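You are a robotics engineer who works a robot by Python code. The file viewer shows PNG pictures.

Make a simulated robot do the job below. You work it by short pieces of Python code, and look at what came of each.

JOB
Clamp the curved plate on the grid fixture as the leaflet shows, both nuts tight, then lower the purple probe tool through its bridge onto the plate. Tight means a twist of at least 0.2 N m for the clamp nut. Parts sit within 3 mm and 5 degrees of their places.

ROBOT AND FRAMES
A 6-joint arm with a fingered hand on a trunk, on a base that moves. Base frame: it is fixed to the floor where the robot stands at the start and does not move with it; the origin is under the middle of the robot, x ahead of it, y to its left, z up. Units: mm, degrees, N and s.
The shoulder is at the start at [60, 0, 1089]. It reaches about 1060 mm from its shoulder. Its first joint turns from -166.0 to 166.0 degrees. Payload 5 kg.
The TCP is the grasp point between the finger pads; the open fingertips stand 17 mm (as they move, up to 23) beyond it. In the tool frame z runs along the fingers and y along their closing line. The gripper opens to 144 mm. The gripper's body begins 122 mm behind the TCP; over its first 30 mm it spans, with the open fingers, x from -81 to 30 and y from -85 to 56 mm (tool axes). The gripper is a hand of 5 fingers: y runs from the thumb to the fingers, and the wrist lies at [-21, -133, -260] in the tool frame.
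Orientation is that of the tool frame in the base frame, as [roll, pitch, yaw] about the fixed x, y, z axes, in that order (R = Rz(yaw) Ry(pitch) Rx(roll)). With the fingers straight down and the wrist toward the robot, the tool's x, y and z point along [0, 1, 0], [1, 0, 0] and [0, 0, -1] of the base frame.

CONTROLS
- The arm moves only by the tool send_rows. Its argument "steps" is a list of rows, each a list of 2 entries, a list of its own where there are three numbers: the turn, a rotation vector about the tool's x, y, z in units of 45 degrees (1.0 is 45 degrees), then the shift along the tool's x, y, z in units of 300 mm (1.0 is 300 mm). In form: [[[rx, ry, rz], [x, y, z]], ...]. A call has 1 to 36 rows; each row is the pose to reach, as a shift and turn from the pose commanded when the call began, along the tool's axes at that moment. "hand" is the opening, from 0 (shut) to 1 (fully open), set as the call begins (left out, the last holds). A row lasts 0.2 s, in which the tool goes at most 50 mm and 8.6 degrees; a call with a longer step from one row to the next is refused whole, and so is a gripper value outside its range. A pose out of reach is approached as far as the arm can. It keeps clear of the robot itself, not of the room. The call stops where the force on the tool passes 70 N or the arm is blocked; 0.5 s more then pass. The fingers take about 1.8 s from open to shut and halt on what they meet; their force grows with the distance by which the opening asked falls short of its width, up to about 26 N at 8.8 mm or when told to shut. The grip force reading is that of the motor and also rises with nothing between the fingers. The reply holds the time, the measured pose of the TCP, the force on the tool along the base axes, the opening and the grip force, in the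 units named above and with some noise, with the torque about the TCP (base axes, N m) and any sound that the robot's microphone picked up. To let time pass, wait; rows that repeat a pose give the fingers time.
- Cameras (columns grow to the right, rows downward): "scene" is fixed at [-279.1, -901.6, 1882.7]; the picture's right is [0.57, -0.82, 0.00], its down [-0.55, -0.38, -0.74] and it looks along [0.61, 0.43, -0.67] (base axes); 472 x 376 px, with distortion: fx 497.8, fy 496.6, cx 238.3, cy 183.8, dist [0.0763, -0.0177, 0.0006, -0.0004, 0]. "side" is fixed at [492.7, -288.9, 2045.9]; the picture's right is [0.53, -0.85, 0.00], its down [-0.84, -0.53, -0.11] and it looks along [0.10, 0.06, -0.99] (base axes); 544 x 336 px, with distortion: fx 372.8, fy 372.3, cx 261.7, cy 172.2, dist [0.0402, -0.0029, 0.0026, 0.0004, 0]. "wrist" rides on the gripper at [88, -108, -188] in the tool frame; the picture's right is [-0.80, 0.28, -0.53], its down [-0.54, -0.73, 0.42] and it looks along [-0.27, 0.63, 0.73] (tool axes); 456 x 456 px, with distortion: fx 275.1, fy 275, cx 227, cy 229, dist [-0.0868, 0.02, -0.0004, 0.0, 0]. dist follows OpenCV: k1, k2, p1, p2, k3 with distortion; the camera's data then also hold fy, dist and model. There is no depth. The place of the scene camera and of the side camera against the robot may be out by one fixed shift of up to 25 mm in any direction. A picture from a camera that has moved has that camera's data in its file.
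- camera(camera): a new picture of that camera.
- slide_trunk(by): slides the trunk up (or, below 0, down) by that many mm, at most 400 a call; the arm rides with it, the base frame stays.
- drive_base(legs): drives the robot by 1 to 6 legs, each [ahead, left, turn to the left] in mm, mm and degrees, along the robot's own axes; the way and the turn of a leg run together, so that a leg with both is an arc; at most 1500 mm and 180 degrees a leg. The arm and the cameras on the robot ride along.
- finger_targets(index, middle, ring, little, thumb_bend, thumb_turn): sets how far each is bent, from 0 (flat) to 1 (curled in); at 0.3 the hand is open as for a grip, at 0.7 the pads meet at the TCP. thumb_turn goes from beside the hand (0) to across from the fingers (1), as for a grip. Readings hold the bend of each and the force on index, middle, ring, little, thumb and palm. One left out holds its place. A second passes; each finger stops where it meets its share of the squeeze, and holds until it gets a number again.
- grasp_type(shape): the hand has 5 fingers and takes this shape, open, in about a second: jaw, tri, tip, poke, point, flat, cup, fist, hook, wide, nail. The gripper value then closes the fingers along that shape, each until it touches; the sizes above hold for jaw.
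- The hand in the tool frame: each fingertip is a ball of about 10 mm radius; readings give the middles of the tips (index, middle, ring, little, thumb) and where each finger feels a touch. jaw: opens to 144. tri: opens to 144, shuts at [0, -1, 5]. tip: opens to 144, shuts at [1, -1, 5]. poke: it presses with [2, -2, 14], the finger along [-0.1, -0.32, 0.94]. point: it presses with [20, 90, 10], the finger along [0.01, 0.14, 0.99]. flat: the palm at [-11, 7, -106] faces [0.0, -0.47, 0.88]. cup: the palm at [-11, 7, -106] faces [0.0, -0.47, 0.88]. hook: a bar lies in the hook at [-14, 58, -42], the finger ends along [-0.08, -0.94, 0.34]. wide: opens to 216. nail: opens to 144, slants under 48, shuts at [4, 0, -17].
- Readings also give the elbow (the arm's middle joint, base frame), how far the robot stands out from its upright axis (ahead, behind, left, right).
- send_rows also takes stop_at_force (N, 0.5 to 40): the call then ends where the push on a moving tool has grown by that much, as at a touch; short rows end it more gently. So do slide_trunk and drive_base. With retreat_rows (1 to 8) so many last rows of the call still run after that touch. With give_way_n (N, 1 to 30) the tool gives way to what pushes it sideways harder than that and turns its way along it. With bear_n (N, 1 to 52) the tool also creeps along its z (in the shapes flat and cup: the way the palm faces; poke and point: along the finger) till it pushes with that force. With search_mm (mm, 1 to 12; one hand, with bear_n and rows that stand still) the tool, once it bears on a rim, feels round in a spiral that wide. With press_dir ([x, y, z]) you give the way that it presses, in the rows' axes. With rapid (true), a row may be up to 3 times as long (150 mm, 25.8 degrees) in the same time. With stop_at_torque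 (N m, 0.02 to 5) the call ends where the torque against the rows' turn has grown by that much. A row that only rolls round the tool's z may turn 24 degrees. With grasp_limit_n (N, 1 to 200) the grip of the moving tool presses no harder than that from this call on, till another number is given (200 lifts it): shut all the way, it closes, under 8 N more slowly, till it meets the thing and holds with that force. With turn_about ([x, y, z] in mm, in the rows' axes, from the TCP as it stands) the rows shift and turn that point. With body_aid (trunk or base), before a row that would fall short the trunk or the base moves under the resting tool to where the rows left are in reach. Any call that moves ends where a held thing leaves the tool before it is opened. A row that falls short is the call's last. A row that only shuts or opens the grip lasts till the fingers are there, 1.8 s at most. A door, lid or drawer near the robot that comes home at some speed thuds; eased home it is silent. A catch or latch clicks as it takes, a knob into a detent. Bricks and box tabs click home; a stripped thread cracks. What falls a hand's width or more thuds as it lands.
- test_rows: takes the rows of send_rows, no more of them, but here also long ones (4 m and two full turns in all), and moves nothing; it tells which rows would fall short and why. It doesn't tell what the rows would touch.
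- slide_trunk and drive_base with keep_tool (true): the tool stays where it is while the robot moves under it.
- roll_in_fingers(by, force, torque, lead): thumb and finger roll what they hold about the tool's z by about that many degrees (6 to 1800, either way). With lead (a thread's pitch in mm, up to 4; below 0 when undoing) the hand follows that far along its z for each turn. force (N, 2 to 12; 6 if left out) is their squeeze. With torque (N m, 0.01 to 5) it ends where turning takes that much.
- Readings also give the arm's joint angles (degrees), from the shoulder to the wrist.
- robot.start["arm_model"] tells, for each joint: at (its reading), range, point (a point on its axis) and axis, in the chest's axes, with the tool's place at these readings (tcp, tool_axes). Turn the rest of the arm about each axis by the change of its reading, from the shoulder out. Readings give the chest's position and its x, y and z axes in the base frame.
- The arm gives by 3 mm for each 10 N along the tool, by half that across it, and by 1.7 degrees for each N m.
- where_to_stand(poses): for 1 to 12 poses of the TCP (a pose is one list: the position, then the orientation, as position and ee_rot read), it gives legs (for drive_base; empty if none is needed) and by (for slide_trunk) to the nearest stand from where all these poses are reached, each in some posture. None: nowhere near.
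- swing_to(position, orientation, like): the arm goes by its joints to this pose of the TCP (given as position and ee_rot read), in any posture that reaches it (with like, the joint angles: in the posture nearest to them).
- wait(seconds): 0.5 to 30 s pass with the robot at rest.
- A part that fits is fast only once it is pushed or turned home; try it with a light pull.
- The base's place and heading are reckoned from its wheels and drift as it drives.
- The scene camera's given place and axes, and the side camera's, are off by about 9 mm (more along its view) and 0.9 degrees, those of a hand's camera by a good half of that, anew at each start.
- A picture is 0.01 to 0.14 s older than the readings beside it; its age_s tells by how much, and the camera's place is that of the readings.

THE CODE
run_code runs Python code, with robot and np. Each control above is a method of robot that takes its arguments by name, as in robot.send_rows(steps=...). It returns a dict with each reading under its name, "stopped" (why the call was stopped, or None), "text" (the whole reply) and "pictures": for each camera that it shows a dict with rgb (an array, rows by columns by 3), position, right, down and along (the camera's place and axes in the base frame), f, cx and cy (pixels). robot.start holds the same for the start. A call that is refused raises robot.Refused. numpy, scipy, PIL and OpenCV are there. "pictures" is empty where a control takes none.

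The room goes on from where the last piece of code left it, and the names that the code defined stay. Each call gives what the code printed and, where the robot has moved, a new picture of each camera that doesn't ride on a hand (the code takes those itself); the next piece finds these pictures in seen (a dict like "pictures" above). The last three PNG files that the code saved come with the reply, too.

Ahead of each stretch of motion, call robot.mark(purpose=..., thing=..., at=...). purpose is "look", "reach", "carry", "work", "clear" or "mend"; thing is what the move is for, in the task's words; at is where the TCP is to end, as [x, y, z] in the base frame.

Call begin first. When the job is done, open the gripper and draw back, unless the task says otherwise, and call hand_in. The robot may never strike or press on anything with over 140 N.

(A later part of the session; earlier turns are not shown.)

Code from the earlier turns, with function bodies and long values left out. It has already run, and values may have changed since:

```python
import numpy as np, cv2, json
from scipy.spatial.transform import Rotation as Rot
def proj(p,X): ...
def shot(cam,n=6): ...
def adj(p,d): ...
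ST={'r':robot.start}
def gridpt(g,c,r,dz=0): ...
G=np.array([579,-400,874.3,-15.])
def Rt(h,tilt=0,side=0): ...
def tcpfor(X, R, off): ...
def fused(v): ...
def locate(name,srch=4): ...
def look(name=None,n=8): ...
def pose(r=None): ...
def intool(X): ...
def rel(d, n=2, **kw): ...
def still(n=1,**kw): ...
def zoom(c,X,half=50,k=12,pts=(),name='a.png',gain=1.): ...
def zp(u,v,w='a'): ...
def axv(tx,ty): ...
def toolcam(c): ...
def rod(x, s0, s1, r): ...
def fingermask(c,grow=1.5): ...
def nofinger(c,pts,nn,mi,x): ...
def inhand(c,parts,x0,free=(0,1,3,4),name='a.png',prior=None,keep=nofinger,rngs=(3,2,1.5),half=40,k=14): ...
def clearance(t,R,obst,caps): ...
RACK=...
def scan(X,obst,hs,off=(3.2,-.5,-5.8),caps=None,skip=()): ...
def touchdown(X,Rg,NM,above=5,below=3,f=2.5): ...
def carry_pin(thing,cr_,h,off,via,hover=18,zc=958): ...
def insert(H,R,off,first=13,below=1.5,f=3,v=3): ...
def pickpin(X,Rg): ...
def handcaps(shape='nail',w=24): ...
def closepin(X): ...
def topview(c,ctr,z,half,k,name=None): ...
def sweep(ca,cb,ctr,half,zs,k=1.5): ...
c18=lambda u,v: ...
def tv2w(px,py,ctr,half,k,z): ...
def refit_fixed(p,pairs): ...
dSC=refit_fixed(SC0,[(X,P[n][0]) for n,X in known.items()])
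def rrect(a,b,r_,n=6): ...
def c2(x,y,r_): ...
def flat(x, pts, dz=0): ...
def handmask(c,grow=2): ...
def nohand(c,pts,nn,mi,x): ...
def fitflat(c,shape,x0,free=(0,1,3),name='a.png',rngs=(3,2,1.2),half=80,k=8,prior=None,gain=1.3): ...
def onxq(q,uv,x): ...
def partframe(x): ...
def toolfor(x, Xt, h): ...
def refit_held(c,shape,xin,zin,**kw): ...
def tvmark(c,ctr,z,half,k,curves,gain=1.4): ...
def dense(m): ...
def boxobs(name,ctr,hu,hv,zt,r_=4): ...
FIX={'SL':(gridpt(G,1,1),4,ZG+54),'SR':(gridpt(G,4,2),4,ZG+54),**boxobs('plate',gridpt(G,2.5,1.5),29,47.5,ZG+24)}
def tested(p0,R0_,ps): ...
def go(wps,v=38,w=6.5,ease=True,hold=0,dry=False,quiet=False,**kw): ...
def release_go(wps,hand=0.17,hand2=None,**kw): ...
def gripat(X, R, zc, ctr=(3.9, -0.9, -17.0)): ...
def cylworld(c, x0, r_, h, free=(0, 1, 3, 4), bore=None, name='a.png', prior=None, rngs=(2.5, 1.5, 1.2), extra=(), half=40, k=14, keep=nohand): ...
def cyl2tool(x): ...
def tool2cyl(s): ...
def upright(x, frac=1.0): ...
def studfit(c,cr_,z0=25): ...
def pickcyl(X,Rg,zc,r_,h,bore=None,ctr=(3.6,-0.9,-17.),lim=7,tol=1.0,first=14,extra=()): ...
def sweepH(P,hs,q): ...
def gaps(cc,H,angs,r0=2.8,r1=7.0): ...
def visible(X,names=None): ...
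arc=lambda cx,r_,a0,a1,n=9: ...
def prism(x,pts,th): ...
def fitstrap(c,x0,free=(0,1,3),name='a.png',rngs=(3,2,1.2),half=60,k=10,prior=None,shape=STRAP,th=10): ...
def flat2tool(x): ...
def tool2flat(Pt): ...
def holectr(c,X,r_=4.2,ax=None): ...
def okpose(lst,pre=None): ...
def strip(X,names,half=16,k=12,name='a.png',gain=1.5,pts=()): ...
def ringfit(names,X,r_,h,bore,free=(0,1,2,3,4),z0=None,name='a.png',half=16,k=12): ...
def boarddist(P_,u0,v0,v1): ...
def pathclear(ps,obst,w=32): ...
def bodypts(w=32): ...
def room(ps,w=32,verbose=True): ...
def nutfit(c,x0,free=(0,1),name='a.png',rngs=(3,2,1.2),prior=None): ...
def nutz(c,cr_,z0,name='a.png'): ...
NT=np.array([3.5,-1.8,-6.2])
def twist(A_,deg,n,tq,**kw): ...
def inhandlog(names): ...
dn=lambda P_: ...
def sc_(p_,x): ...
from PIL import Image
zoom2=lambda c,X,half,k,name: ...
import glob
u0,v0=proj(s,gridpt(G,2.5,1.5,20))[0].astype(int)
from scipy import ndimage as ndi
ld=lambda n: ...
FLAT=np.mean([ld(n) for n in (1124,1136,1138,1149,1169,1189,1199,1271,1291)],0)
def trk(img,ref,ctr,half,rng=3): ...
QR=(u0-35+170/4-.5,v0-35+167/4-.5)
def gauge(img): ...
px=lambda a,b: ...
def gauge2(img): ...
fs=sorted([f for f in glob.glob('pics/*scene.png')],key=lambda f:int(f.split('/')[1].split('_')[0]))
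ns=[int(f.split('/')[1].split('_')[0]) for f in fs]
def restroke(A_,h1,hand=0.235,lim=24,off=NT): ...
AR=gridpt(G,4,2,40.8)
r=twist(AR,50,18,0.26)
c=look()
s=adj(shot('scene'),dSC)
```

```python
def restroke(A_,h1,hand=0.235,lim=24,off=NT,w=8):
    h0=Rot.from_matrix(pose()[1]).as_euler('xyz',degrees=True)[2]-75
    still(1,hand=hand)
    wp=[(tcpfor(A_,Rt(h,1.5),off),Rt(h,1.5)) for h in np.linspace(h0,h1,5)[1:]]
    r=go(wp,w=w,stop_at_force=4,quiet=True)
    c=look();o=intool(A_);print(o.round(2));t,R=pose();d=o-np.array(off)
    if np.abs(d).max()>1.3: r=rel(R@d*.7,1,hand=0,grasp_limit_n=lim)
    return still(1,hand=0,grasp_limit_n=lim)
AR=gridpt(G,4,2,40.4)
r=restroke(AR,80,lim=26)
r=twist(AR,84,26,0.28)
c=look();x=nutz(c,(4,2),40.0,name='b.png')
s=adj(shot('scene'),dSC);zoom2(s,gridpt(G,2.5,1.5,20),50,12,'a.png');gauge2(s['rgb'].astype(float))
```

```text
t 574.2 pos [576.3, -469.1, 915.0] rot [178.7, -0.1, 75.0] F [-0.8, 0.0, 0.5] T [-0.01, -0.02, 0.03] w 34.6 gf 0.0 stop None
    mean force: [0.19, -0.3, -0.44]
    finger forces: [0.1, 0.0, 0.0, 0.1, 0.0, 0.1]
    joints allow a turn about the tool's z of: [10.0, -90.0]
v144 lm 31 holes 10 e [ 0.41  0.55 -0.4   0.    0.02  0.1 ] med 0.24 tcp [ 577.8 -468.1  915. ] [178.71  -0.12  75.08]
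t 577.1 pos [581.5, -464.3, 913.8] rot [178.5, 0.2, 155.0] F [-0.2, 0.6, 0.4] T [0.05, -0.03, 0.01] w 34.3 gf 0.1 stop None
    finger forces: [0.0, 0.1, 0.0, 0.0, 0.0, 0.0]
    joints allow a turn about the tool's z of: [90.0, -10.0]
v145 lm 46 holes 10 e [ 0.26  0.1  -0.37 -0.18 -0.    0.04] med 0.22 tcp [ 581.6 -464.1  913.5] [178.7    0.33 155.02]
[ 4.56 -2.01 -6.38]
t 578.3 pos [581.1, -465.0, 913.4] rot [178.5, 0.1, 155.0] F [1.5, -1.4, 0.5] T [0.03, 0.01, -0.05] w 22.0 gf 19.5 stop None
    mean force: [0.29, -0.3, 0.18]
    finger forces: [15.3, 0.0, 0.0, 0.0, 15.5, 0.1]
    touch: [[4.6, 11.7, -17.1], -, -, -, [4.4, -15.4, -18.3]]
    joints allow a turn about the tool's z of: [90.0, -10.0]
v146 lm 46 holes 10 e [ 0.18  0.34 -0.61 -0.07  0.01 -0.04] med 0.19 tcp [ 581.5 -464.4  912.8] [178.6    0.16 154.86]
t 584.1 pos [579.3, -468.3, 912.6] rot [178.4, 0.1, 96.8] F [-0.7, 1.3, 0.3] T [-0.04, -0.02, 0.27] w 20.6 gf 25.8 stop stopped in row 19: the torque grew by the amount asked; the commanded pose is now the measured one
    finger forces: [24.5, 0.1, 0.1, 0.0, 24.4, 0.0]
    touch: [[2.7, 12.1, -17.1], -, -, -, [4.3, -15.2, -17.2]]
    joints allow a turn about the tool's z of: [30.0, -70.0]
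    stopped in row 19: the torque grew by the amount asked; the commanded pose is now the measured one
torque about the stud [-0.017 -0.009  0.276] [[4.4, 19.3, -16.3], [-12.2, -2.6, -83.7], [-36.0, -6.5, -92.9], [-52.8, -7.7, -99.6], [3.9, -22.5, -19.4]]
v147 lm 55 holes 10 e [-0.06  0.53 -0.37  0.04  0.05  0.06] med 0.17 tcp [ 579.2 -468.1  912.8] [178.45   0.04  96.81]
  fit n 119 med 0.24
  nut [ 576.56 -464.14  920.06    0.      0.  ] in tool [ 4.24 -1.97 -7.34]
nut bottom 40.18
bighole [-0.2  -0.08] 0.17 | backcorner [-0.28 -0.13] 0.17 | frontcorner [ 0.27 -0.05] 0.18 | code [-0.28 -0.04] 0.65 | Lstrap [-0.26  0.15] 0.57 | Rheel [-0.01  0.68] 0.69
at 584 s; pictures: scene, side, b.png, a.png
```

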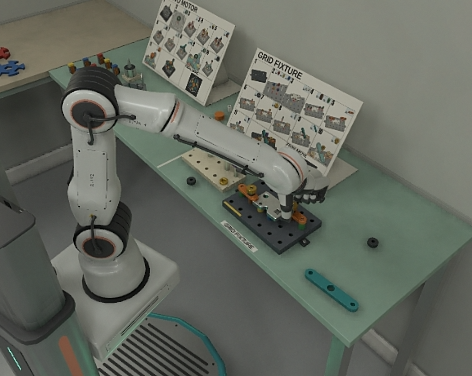

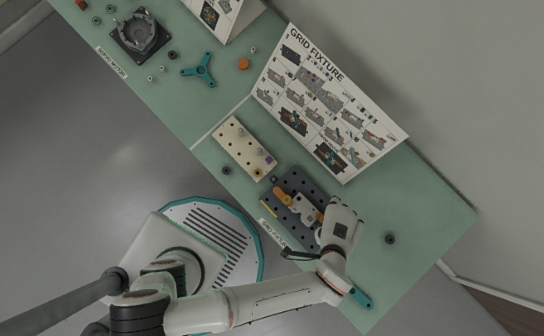

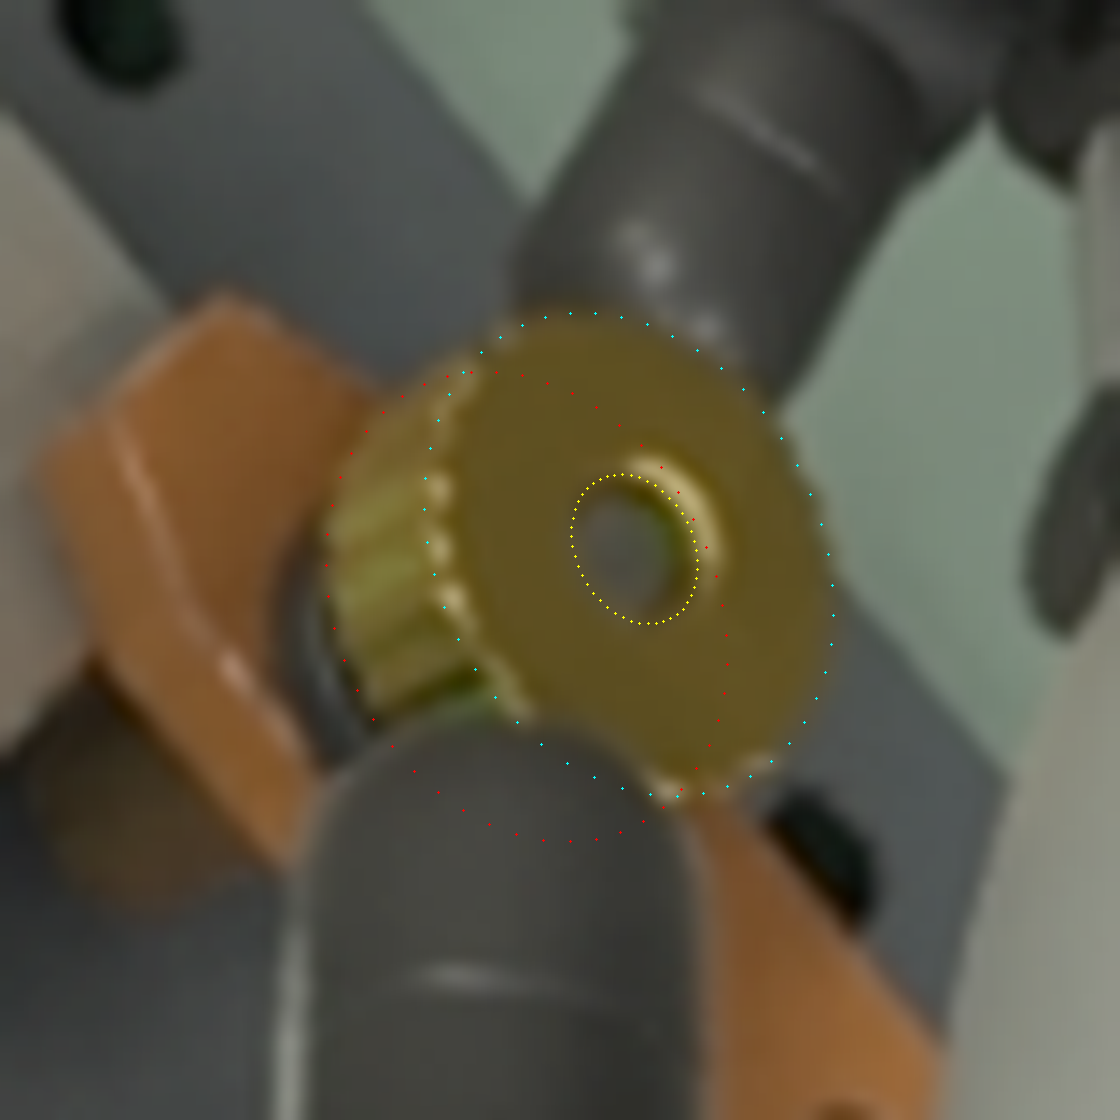

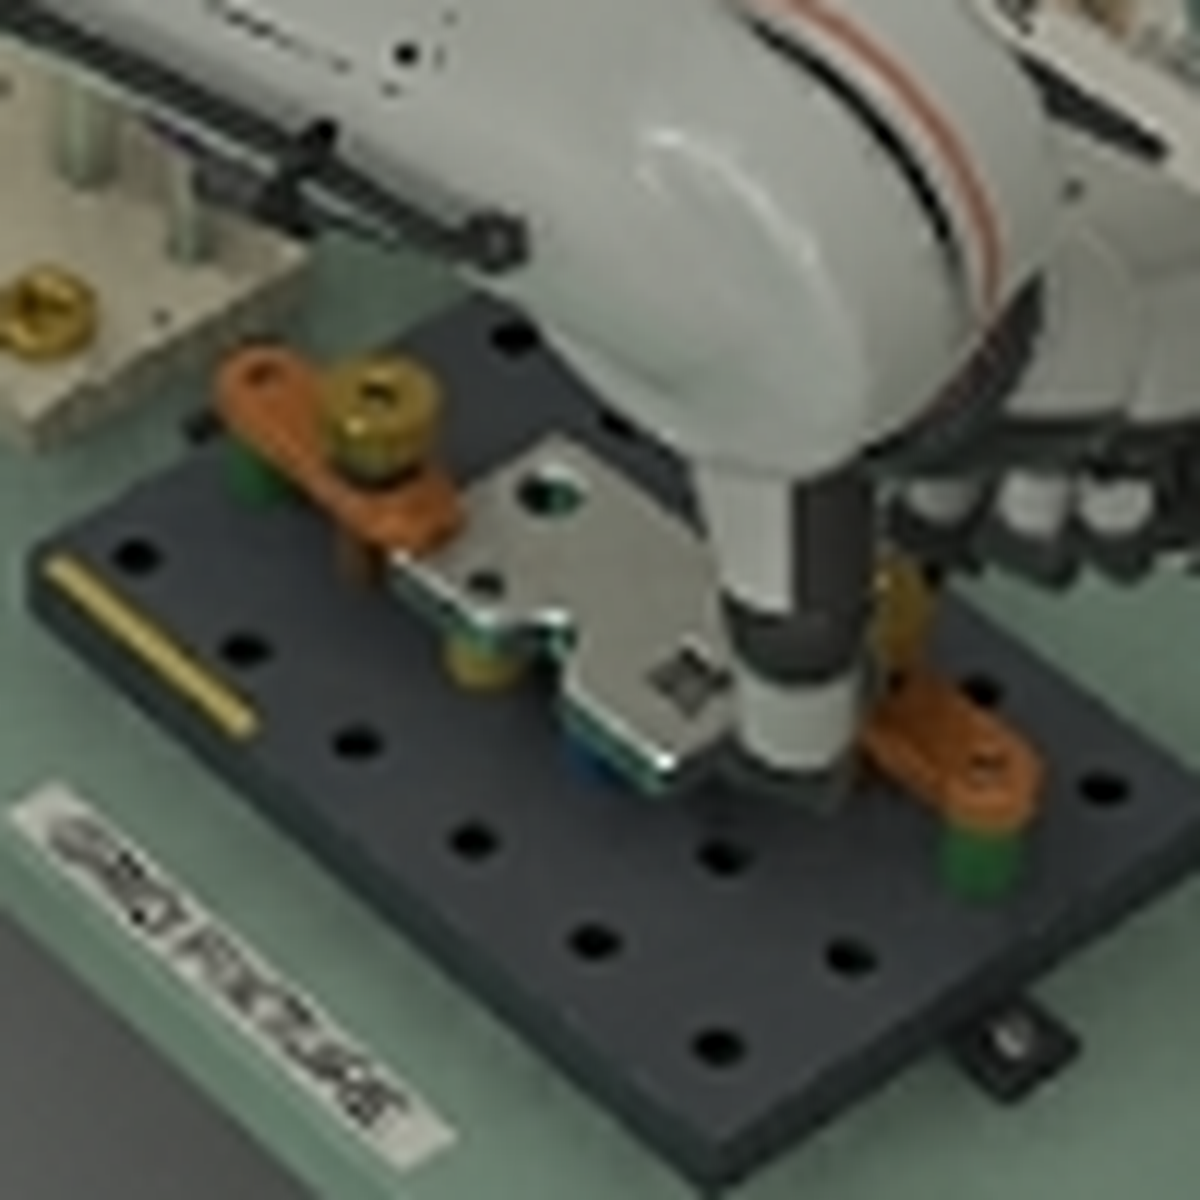

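```python
c0=c
r=twist(AR,9,5,0.08)
c=look();x=nutz(c,(4,2),40.0,name='b.png')
def knurl(c,A_,z=10.5,rr=13.6):
    th=np.radians(np.arange(0,360,1.));P_=np.c_[A_[0]+rr*np.cos(th),A_[1]+rr*np.sin(th),np.zeros(360)]
    rows=[]
    for dz in np.linspace(15.5,5.5,21):
        uv=proj(c,P_+[0,0,A_[2]+dz]);rows.append(np.stack([ndi.map_coordinates(c['rgb'][...,k].astype(float),[uv[:,1],uv[:,0]],order=3) for k in range(3)],-1))
    return np.array(rows)
K=np.concatenate([knurl(q,gridpt(G,4,2,40.55)) for q in (c0,c)],0)
Image.fromarray(np.clip(K*1.6,0,255).astype(np.uint8)[:,80:260]).resize((1800,420),Image.BICUBIC).save('a.png')
```

```text
t 585.6 pos [577.8, -471.1, 912.3] rot [178.7, -0.3, 87.4] F [1.1, -5.7, 0.1] T [0.06, 0.06, 0.22] w 20.1 gf 25.9 stop None
    finger forces: [21.7, 0.0, 0.0, 0.0, 22.5, 0.0]
    touch: [[4.9, 11.7, -16.3], -, -, -, [6.6, -14.1, -18.4]]
    joints allow a turn about the tool's z of: [20.0, -80.0]
torque about the stud [-0.04   0.04   0.209] [[4.4, 19.3, -16.3], [-12.2, -2.6, -83.7], [-36.0, -6.5, -92.9], [-52.8, -7.7, -99.6], [4.7, -23.1, -18.8]]
v148 lm 43 holes 9 e [ 0.07  0.56  0.21  0.02 -0.5   0.09] med 0.18 tcp [ 578.3 -470.8  912.8] [178.22  -0.24  87.46]
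  fit n 118 med 0.27
  nut [ 576.56 -464.14  920.15    0.      0.  ] in tool [ 6.57 -1.78 -7.34]
nut bottom 40.27
at 586 s; pictures: scene, side, b.png, a.png
```

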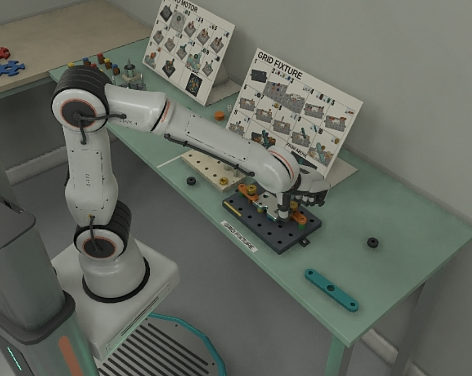

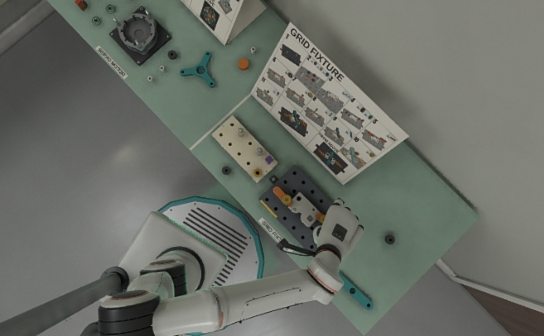

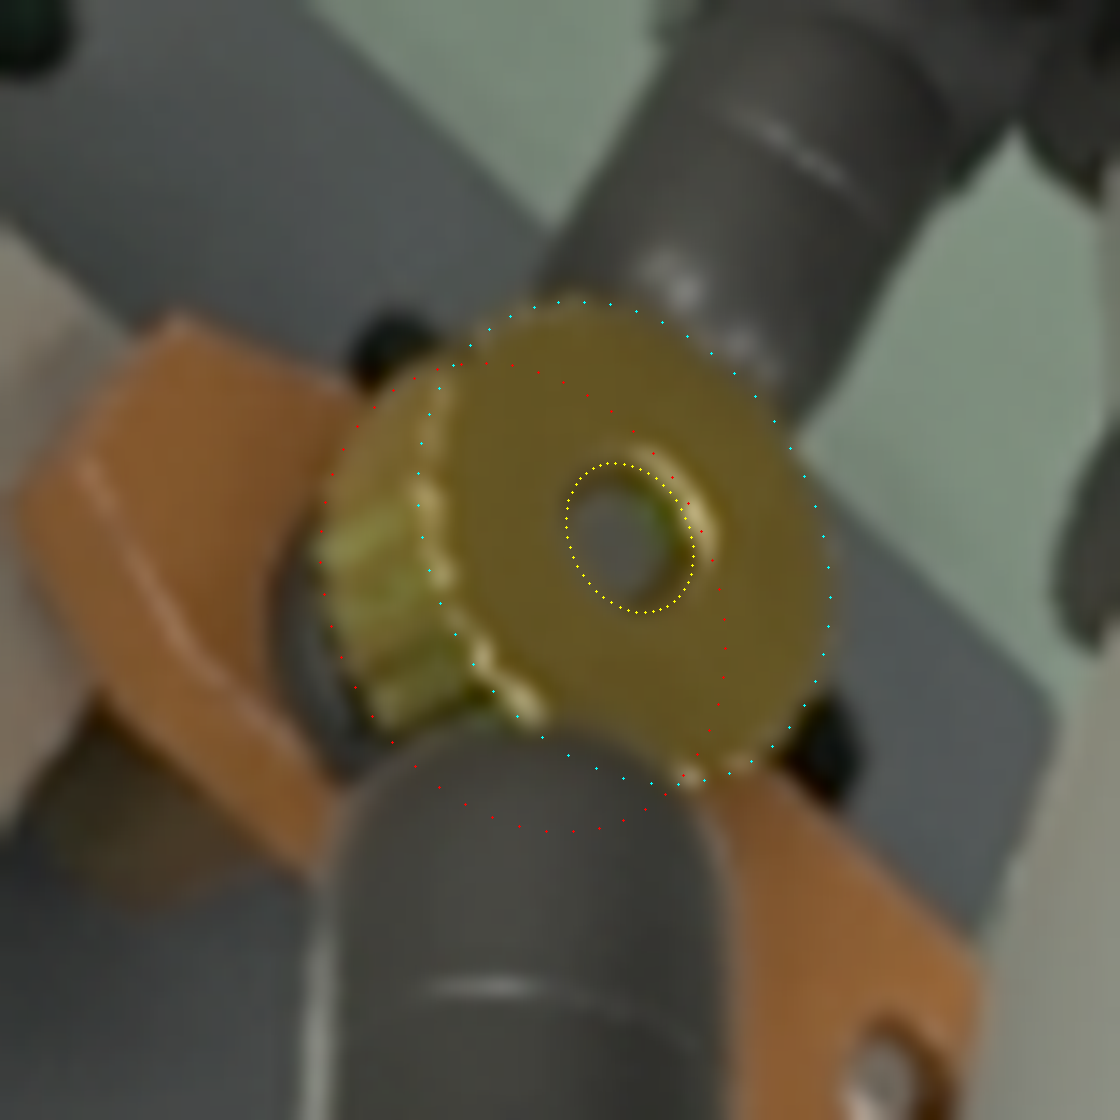

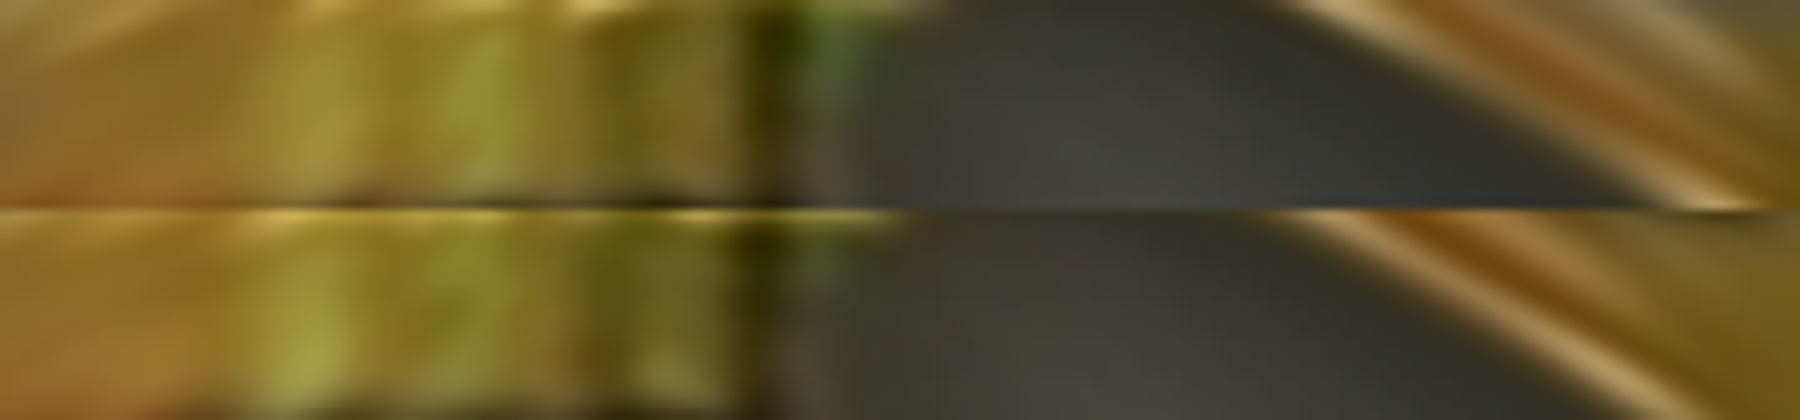

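```python
FIX['nR']=(gridpt(G,4,2,45),gridpt(G,4,2,50),13.75) if False else FIX['nL']
print(FIX['nL'])
a_=FIX['nL'];dv=gridpt(G,4,2)-gridpt(G,1,1)
FIX['nR']=tuple((np.array(e)+dv if np.ndim(e) and len(e)==3 else e) for e in a_);print(FIX['nR'])
AL=gridpt(G,1,1,41.2);Rg=Rt(96,1.5);tf=tcpfor(AL,Rg,NT);t,R=pose()
wp=[(t+[0,0,26],R),((t+tf)/2+[0,0,40],Rt(55,1.5)),(tf+[0,0,30],Rg),(tf+[0,0,19],Rg)]
ps=go(wp,dry=True);pathclear(ps[2:]+[(tf,Rg)],{**FIX,**RACK},38);room(ps,38)
ST['thing']='right clamp nut';ST['next']='left clamp nut'
r=release_go(wp,hand=0.27)
c=look();x=nutz(c,(1,1),41,name='b.png');print(intool(AL).round(2))
s=adj(shot('scene'),dSC);zoom2(s,gridpt(G,2.5,1.5,20),50,12,'a.png');gauge2(s['rgb'].astype(float))
```

```text
(array([ 568.4866874 , -337.90296332,  879.44232463]), 14, np.float64(935.8819006490799))
(array([ 576.56442904, -464.13588331,  879.44232463]), 14, np.float64(935.8819006490799))
rows 17 ikerr 0.0 maxdq 7 minJ2 -3.0 minJ6 49.0 maxJ4 123.0 qend [  39.   10.    0.  107.    0.  103. -162.]
[('nL', 4.5), ('stL0', 6.8), ('stL6', 6.9), ('stL7', 6.9)]
leaf1 93.0 row 0 -16.0 leaf2 488.0 row 16 -16.0 wall 307.4 -16.0
rows 17 ikerr 0.0 maxdq 7 minJ2 -3.0 minJ6 49.0 maxJ4 123.0 qend [  39.   10.    0.  107.    0.  103. -162.]
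t 587.6 pos [577.0, -471.0, 913.0] rot [178.7, -0.2, 87.3] F [0.4, 0.0, -0.5] T [0.01, 0.0, -0.01] w 40.0 gf 0.0 stop None
    mean force: [0.57, -0.93, -0.27]
    finger forces: [0.0, 0.1, 0.0, 0.1, 0.0, 0.1]
    joints allow a turn about the tool's z of: [20.0, -80.0]
t 591.5 pos [572.9, -334.9, 934.8] rot [178.6, -0.4, 170.7] F [0.0, -0.1, -0.9] T [-0.01, -0.02, -0.02] w 40.0 gf 0.0 stop None
    finger forces: [0.0, 0.1, 0.0, 0.0, 0.0, 0.0]
    joints allow a turn about the tool's z of: [90.0, -10.0]
v149 lm 3 holes 6 e [-0.8   0.71 -0.16 -0.   -0.02  0.07] med 0.32 tcp [ 573.2 -334.   933.4] [178.7   -0.37 170.77]
  fit n 178 med 0.23
  nut [ 568.49 -337.9   920.75    0.      0.  ] in tool [ 3.95 -4.86 12.57]
nut bottom 40.87
[ 3.95 -4.86 12.67]
bighole [ 2.34 -3.88] 0.94 | backcorner [4.56 2.87] 0.43 | frontcorner [ 0.3  -0.02] 0.17 | code [ 0.11 -0.02] 0.28 | Lstrap [-0.2   0.19] 0.68 | Rheel [-0.2   0.36] 0.37
at 591 s; pictures: scene, side, b.png, a.png
```

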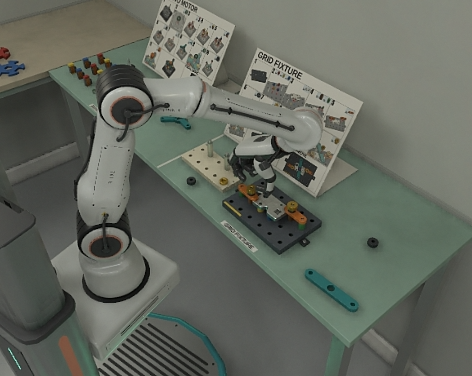

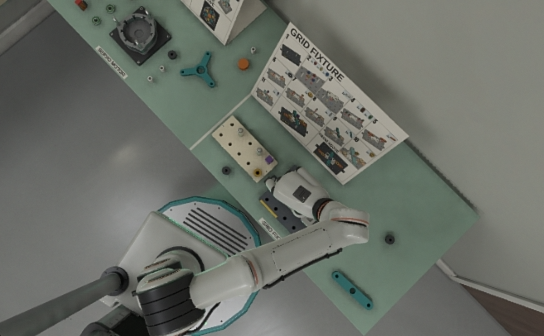

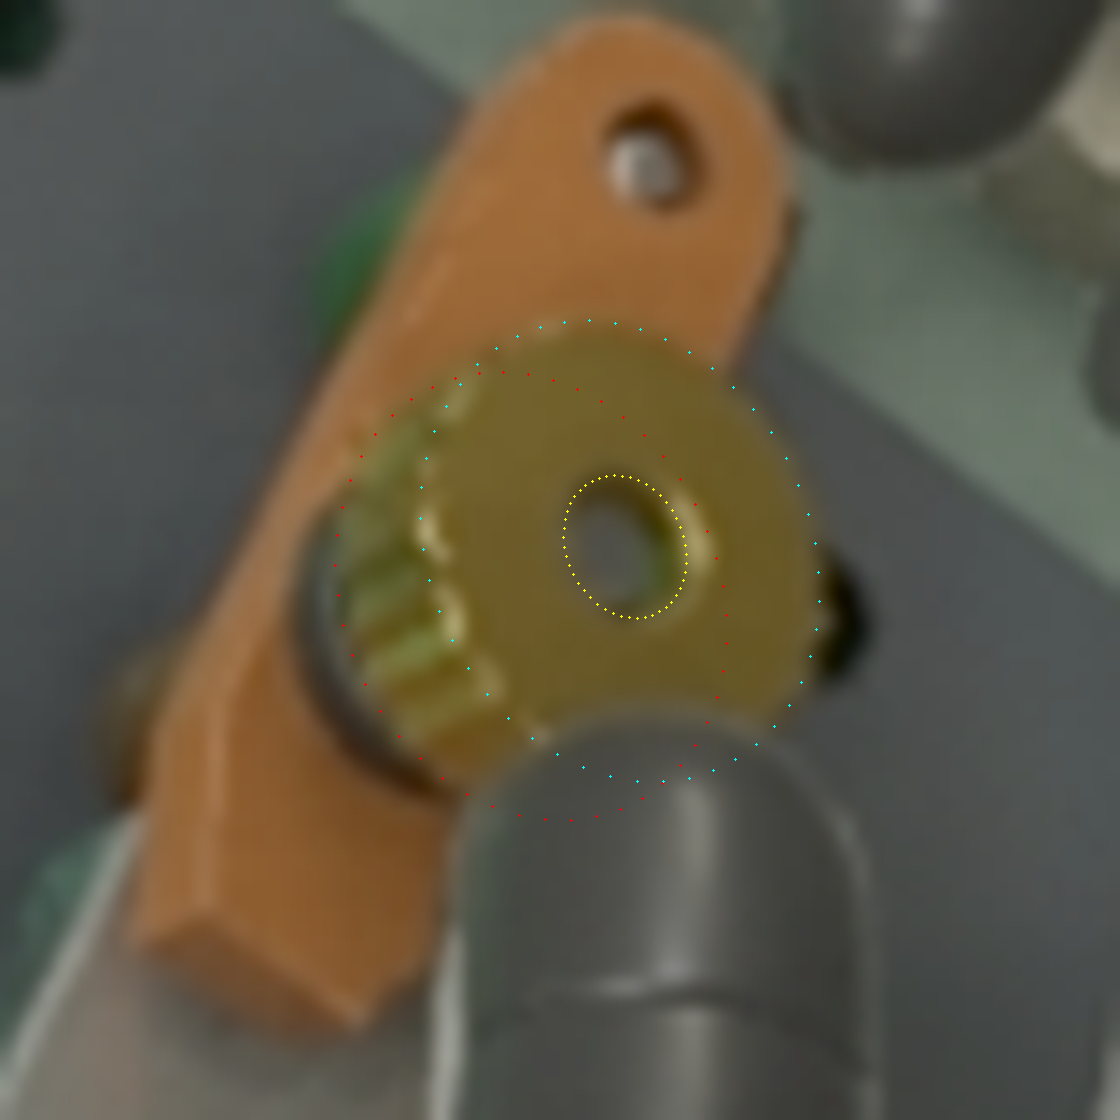

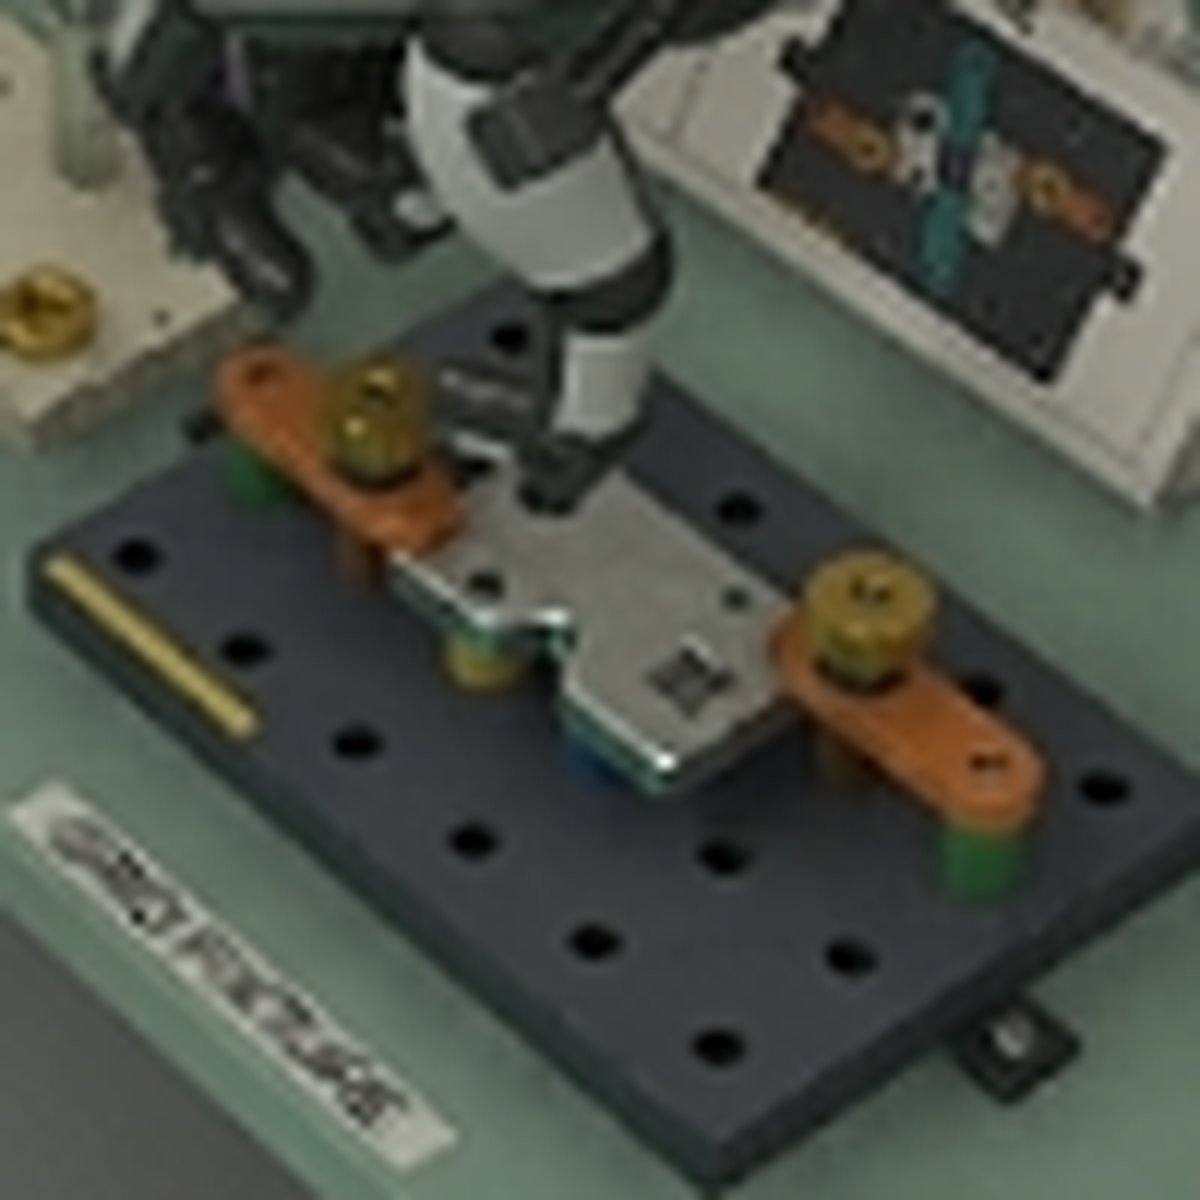

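```python
r=go([(tf+[0,0,6],Rg,6),(tf,Rg,4)],ease=False,stop_at_force=3,quiet=True)
c=look();o=intool(AL);print('nut in tool',o.round(2))
robot.mark(purpose='work',thing='left clamp nut',at=list(map(float,tf)))
t,R=pose();d=o-np.array(NT)
if np.abs(d).max()>1.2: r=rel(R@d*.7,1,hand=0,grasp_limit_n=26)
r=still(1,hand=0,grasp_limit_n=26)
r=twist(AL,78,22,0.28)
c=look();x=nutz(c,(1,1),40.5,name='b.png');print(intool(AL).round(2))
s=adj(shot('scene'),dSC);zoom2(s,gridpt(G,2.5,1.5,20),50,12,'a.png');gauge2(s['rgb'].astype(float))
```

```text
t 592.7 pos [572.4, -336.2, 914.2] rot [178.4, -0.1, 170.7] F [0.0, 0.4, -0.2] T [-0.01, -0.02, 0.01] w 40.0 gf 0.1 stop None
    finger forces: [0.1, 0.1, 0.0, 0.0, 0.0, 0.1]
    joints allow a turn about the tool's z of: [90.0, -10.0]
v150 lm 3 holes 5 e [-0.54 -0.09  0.85 -0.02 -0.04  0.03] med 0.33 tcp [ 572.6 -336.4  915. ] [178.39   0.   170.73]
nut in tool [ 3.82 -1.98 -5.71]
t 594.6 pos [572.6, -336.3, 914.1] rot [178.4, 0.0, 170.6] F [0.9, -1.0, 0.5] T [0.0, -0.02, -0.06] w 20.7 gf 26.0 stop None
    mean force: [0.65, -0.07, 0.04]
    finger forces: [21.5, 0.1, 0.1, 0.0, 21.8, 0.0]
    touch: [[6.0, 11.1, -17.4], -, -, -, [3.2, -15.7, -17.5]]
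    joints allow a turn about the tool's z of: [90.0, -10.0]
v151 lm 3 holes 5 e [-0.62  0.31  0.03 -0.01 -0.05  0.06] med 0.39 tcp [ 573.  -336.3  914.1] [178.38   0.07 170.67]
t 600.2 pos [571.3, -342.6, 915.4] rot [178.3, 0.3, 93.3] F [4.8, 1.1, -0.7] T [0.0, 0.01, 0.18] w 19.9 gf 26.2 stop None
    finger forces: [26.1, 0.0, 0.1, 0.1, 21.7, 0.1]
    touch: [[2.3, 12.4, -16.7], -, -, -, [2.4, -15.0, -17.7]]
    joints allow a turn about the tool's z of: [10.0, -90.0]
torque about the stud [ 0.018 -0.069  0.177] [[3.7, 19.2, -15.4], [-11.8, -2.8, -83.5], [-34.9, -5.8, -92.5], [-51.8, -8.5, -99.8], [3.5, -22.6, -19.3]]
v152 lm 74 holes 6 e [-0.46  0.27 -0.68  0.04  0.    0.06] med 0.14 tcp [ 571.1 -341.9  914.1] [178.3    0.28  93.3 ]
  fit n 130 med 0.24
  nut [ 568.49 -337.9   920.4     0.      0.  ] in tool [ 4.11 -2.21 -6.37]
nut bottom 40.52
[ 4.11 -2.2  -6.62]
bighole [-0.26  0.02] 0.26 | backcorner [-0.32  0.02] 0.22 | frontcorner [ 0.34 -0.01] 0.22 | code [0.04 0.06] 0.39 | Lstrap [-0.49  0.3 ] 1.05 | Rheel [-0.15  0.4 ] 0.43
at 600 s; pictures: scene, side, b.png, a.png
```

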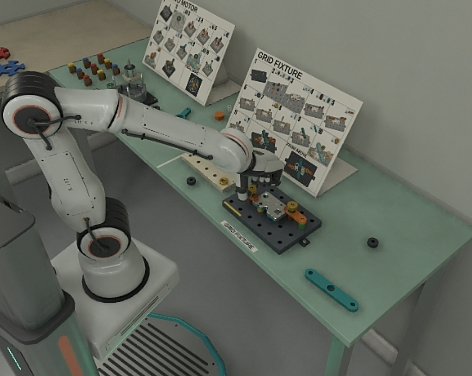

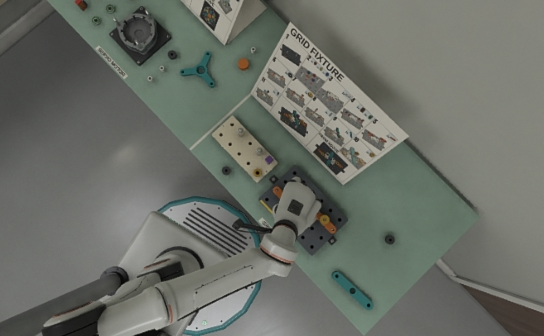

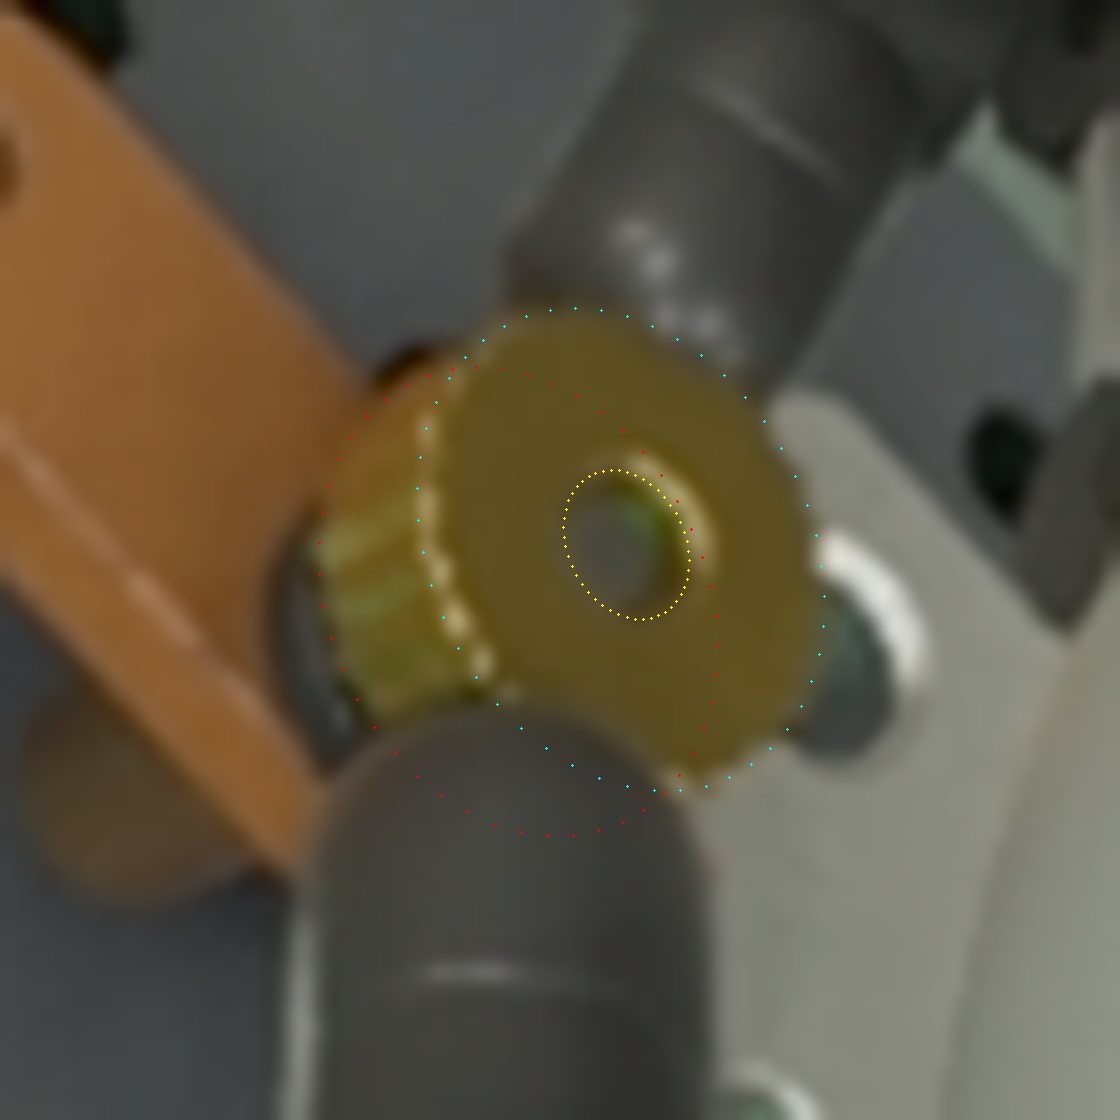

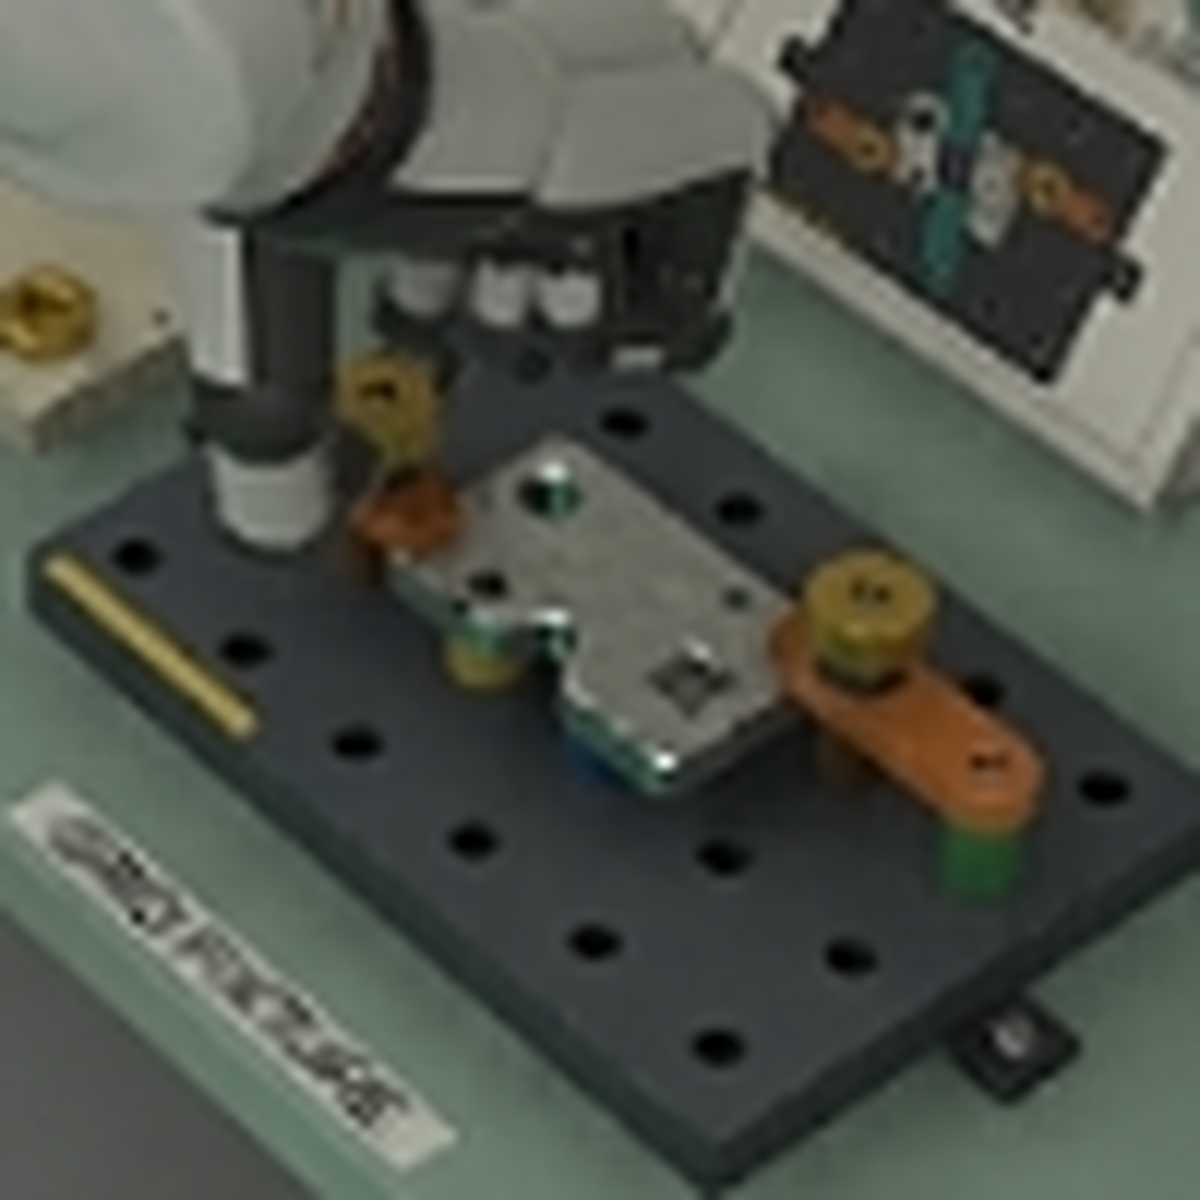

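```python
AL=gridpt(G,1,1,40.8)
r=restroke(AL,80,lim=26)
r=twist(AL,62,22,0.28)
c=look();x=nutz(c,(1,1),40.3,name='b.png');print(intool(AL).round(2))
s=adj(shot('scene'),dSC);zoom2(s,gridpt(G,2.5,1.5,20),50,12,'a.png');gauge2(s['rgb'].astype(float))
```

```text
t 602.2 pos [571.0, -343.0, 915.3] rot [178.3, 0.3, 93.0] F [0.0, 0.7, 0.1] T [0.02, 0.01, -0.01] w 34.1 gf 0.1 stop None
    mean force: [0.11, 0.53, 0.34]
    finger forces: [0.0, 0.0, 0.0, 0.0, 0.0, 0.0]
    joints allow a turn about the tool's z of: [10.0, -90.0]
v153 lm 73 holes 6 e [ 0.26  0.76 -1.05 -0.02 -0.    0.02] med 0.13 tcp [ 570.6 -342.3  914.1] [178.29   0.34  93.03]
t 604.6 pos [571.2, -337.0, 914.3] rot [178.2, 0.0, 154.8] F [-0.3, -0.5, 0.6] T [0.03, 0.0, -0.01] w 34.2 gf 0.0 stop None
    finger forces: [0.1, 0.1, 0.1, 0.0, 0.1, 0.0]
    joints allow a turn about the tool's z of: [80.0, -20.0]
v154 lm 3 holes 5 e [ 0.16 -0.27 -0.01  0.04 -0.07  0.01] med 0.27 tcp [ 572.1 -337.4  914.5] [178.19  -0.01 154.79]
[ 3.02 -1.79 -5.81]
t 605.9 pos [571.4, -338.0, 913.1] rot [178.3, -0.2, 154.6] F [0.1, -0.4, 0.2] T [-0.02, 0.0, -0.1] w 21.1 gf 25.8 stop None
    mean force: [0.12, 0.31, 0.05]
    finger forces: [20.6, 0.1, 0.1, 0.0, 21.1, 0.0]
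    touch: [[3.8, 11.2, -16.8], -, -, -, [2.1, -15.6, -18.6]]
    joints allow a turn about the tool's z of: [80.0, -20.0]
v155 lm 3 holes 5 e [-0.12  0.72 -0.07  0.01 -0.08  0.09] med 0.22 tcp [ 571.8 -337.1  913.5] [178.27  -0.13 154.69]
t 613.5 pos [570.5, -341.2, 915.5] rot [178.2, -0.5, 93.4] F [0.4, -3.9, -0.7] T [0.06, -0.02, 0.26] w 19.6 gf 26.4 stop None
    finger forces: [25.2, 0.1, 0.0, 0.0, 26.1, 0.1]
    touch: [[3.2, 12.3, -16.0], -, -, -, [4.6, -14.8, -18.6]]
    joints allow a turn about the tool's z of: [10.0, -90.0]
torque about the stud [-0.008 -0.025  0.247] [[4.2, 19.4, -15.8], [-12.0, -2.7, -83.0], [-35.0, -6.6, -93.7], [-52.7, -7.2, -100.0], [1.6, -23.6, -19.0]]
v156 lm 75 holes 6 e [ 0.3   0.19 -0.2  -0.09  0.01  0.53] med 0.16 tcp [ 570.9 -341.4  914.8] [178.17  -0.37  93.85]
  fit n 142 med 0.23
  nut [ 568.49 -337.9   920.41    0.      0.  ] in tool [ 3.73 -2.04 -5.65]
nut bottom 40.53
[ 3.73 -2.04 -5.49]
bighole [-0.22  0.01] 0.22 | backcorner [-0.32  0.02] 0.20 | frontcorner [ 0.31 -0.  ] 0.20 | code [0.09 0.04] 0.41 | Lstrap [-0.47  0.3 ] 1.06 | Rheel [-0.12  0.39] 0.40
at 613 s; pictures: scene, side, b.png, a.png
```

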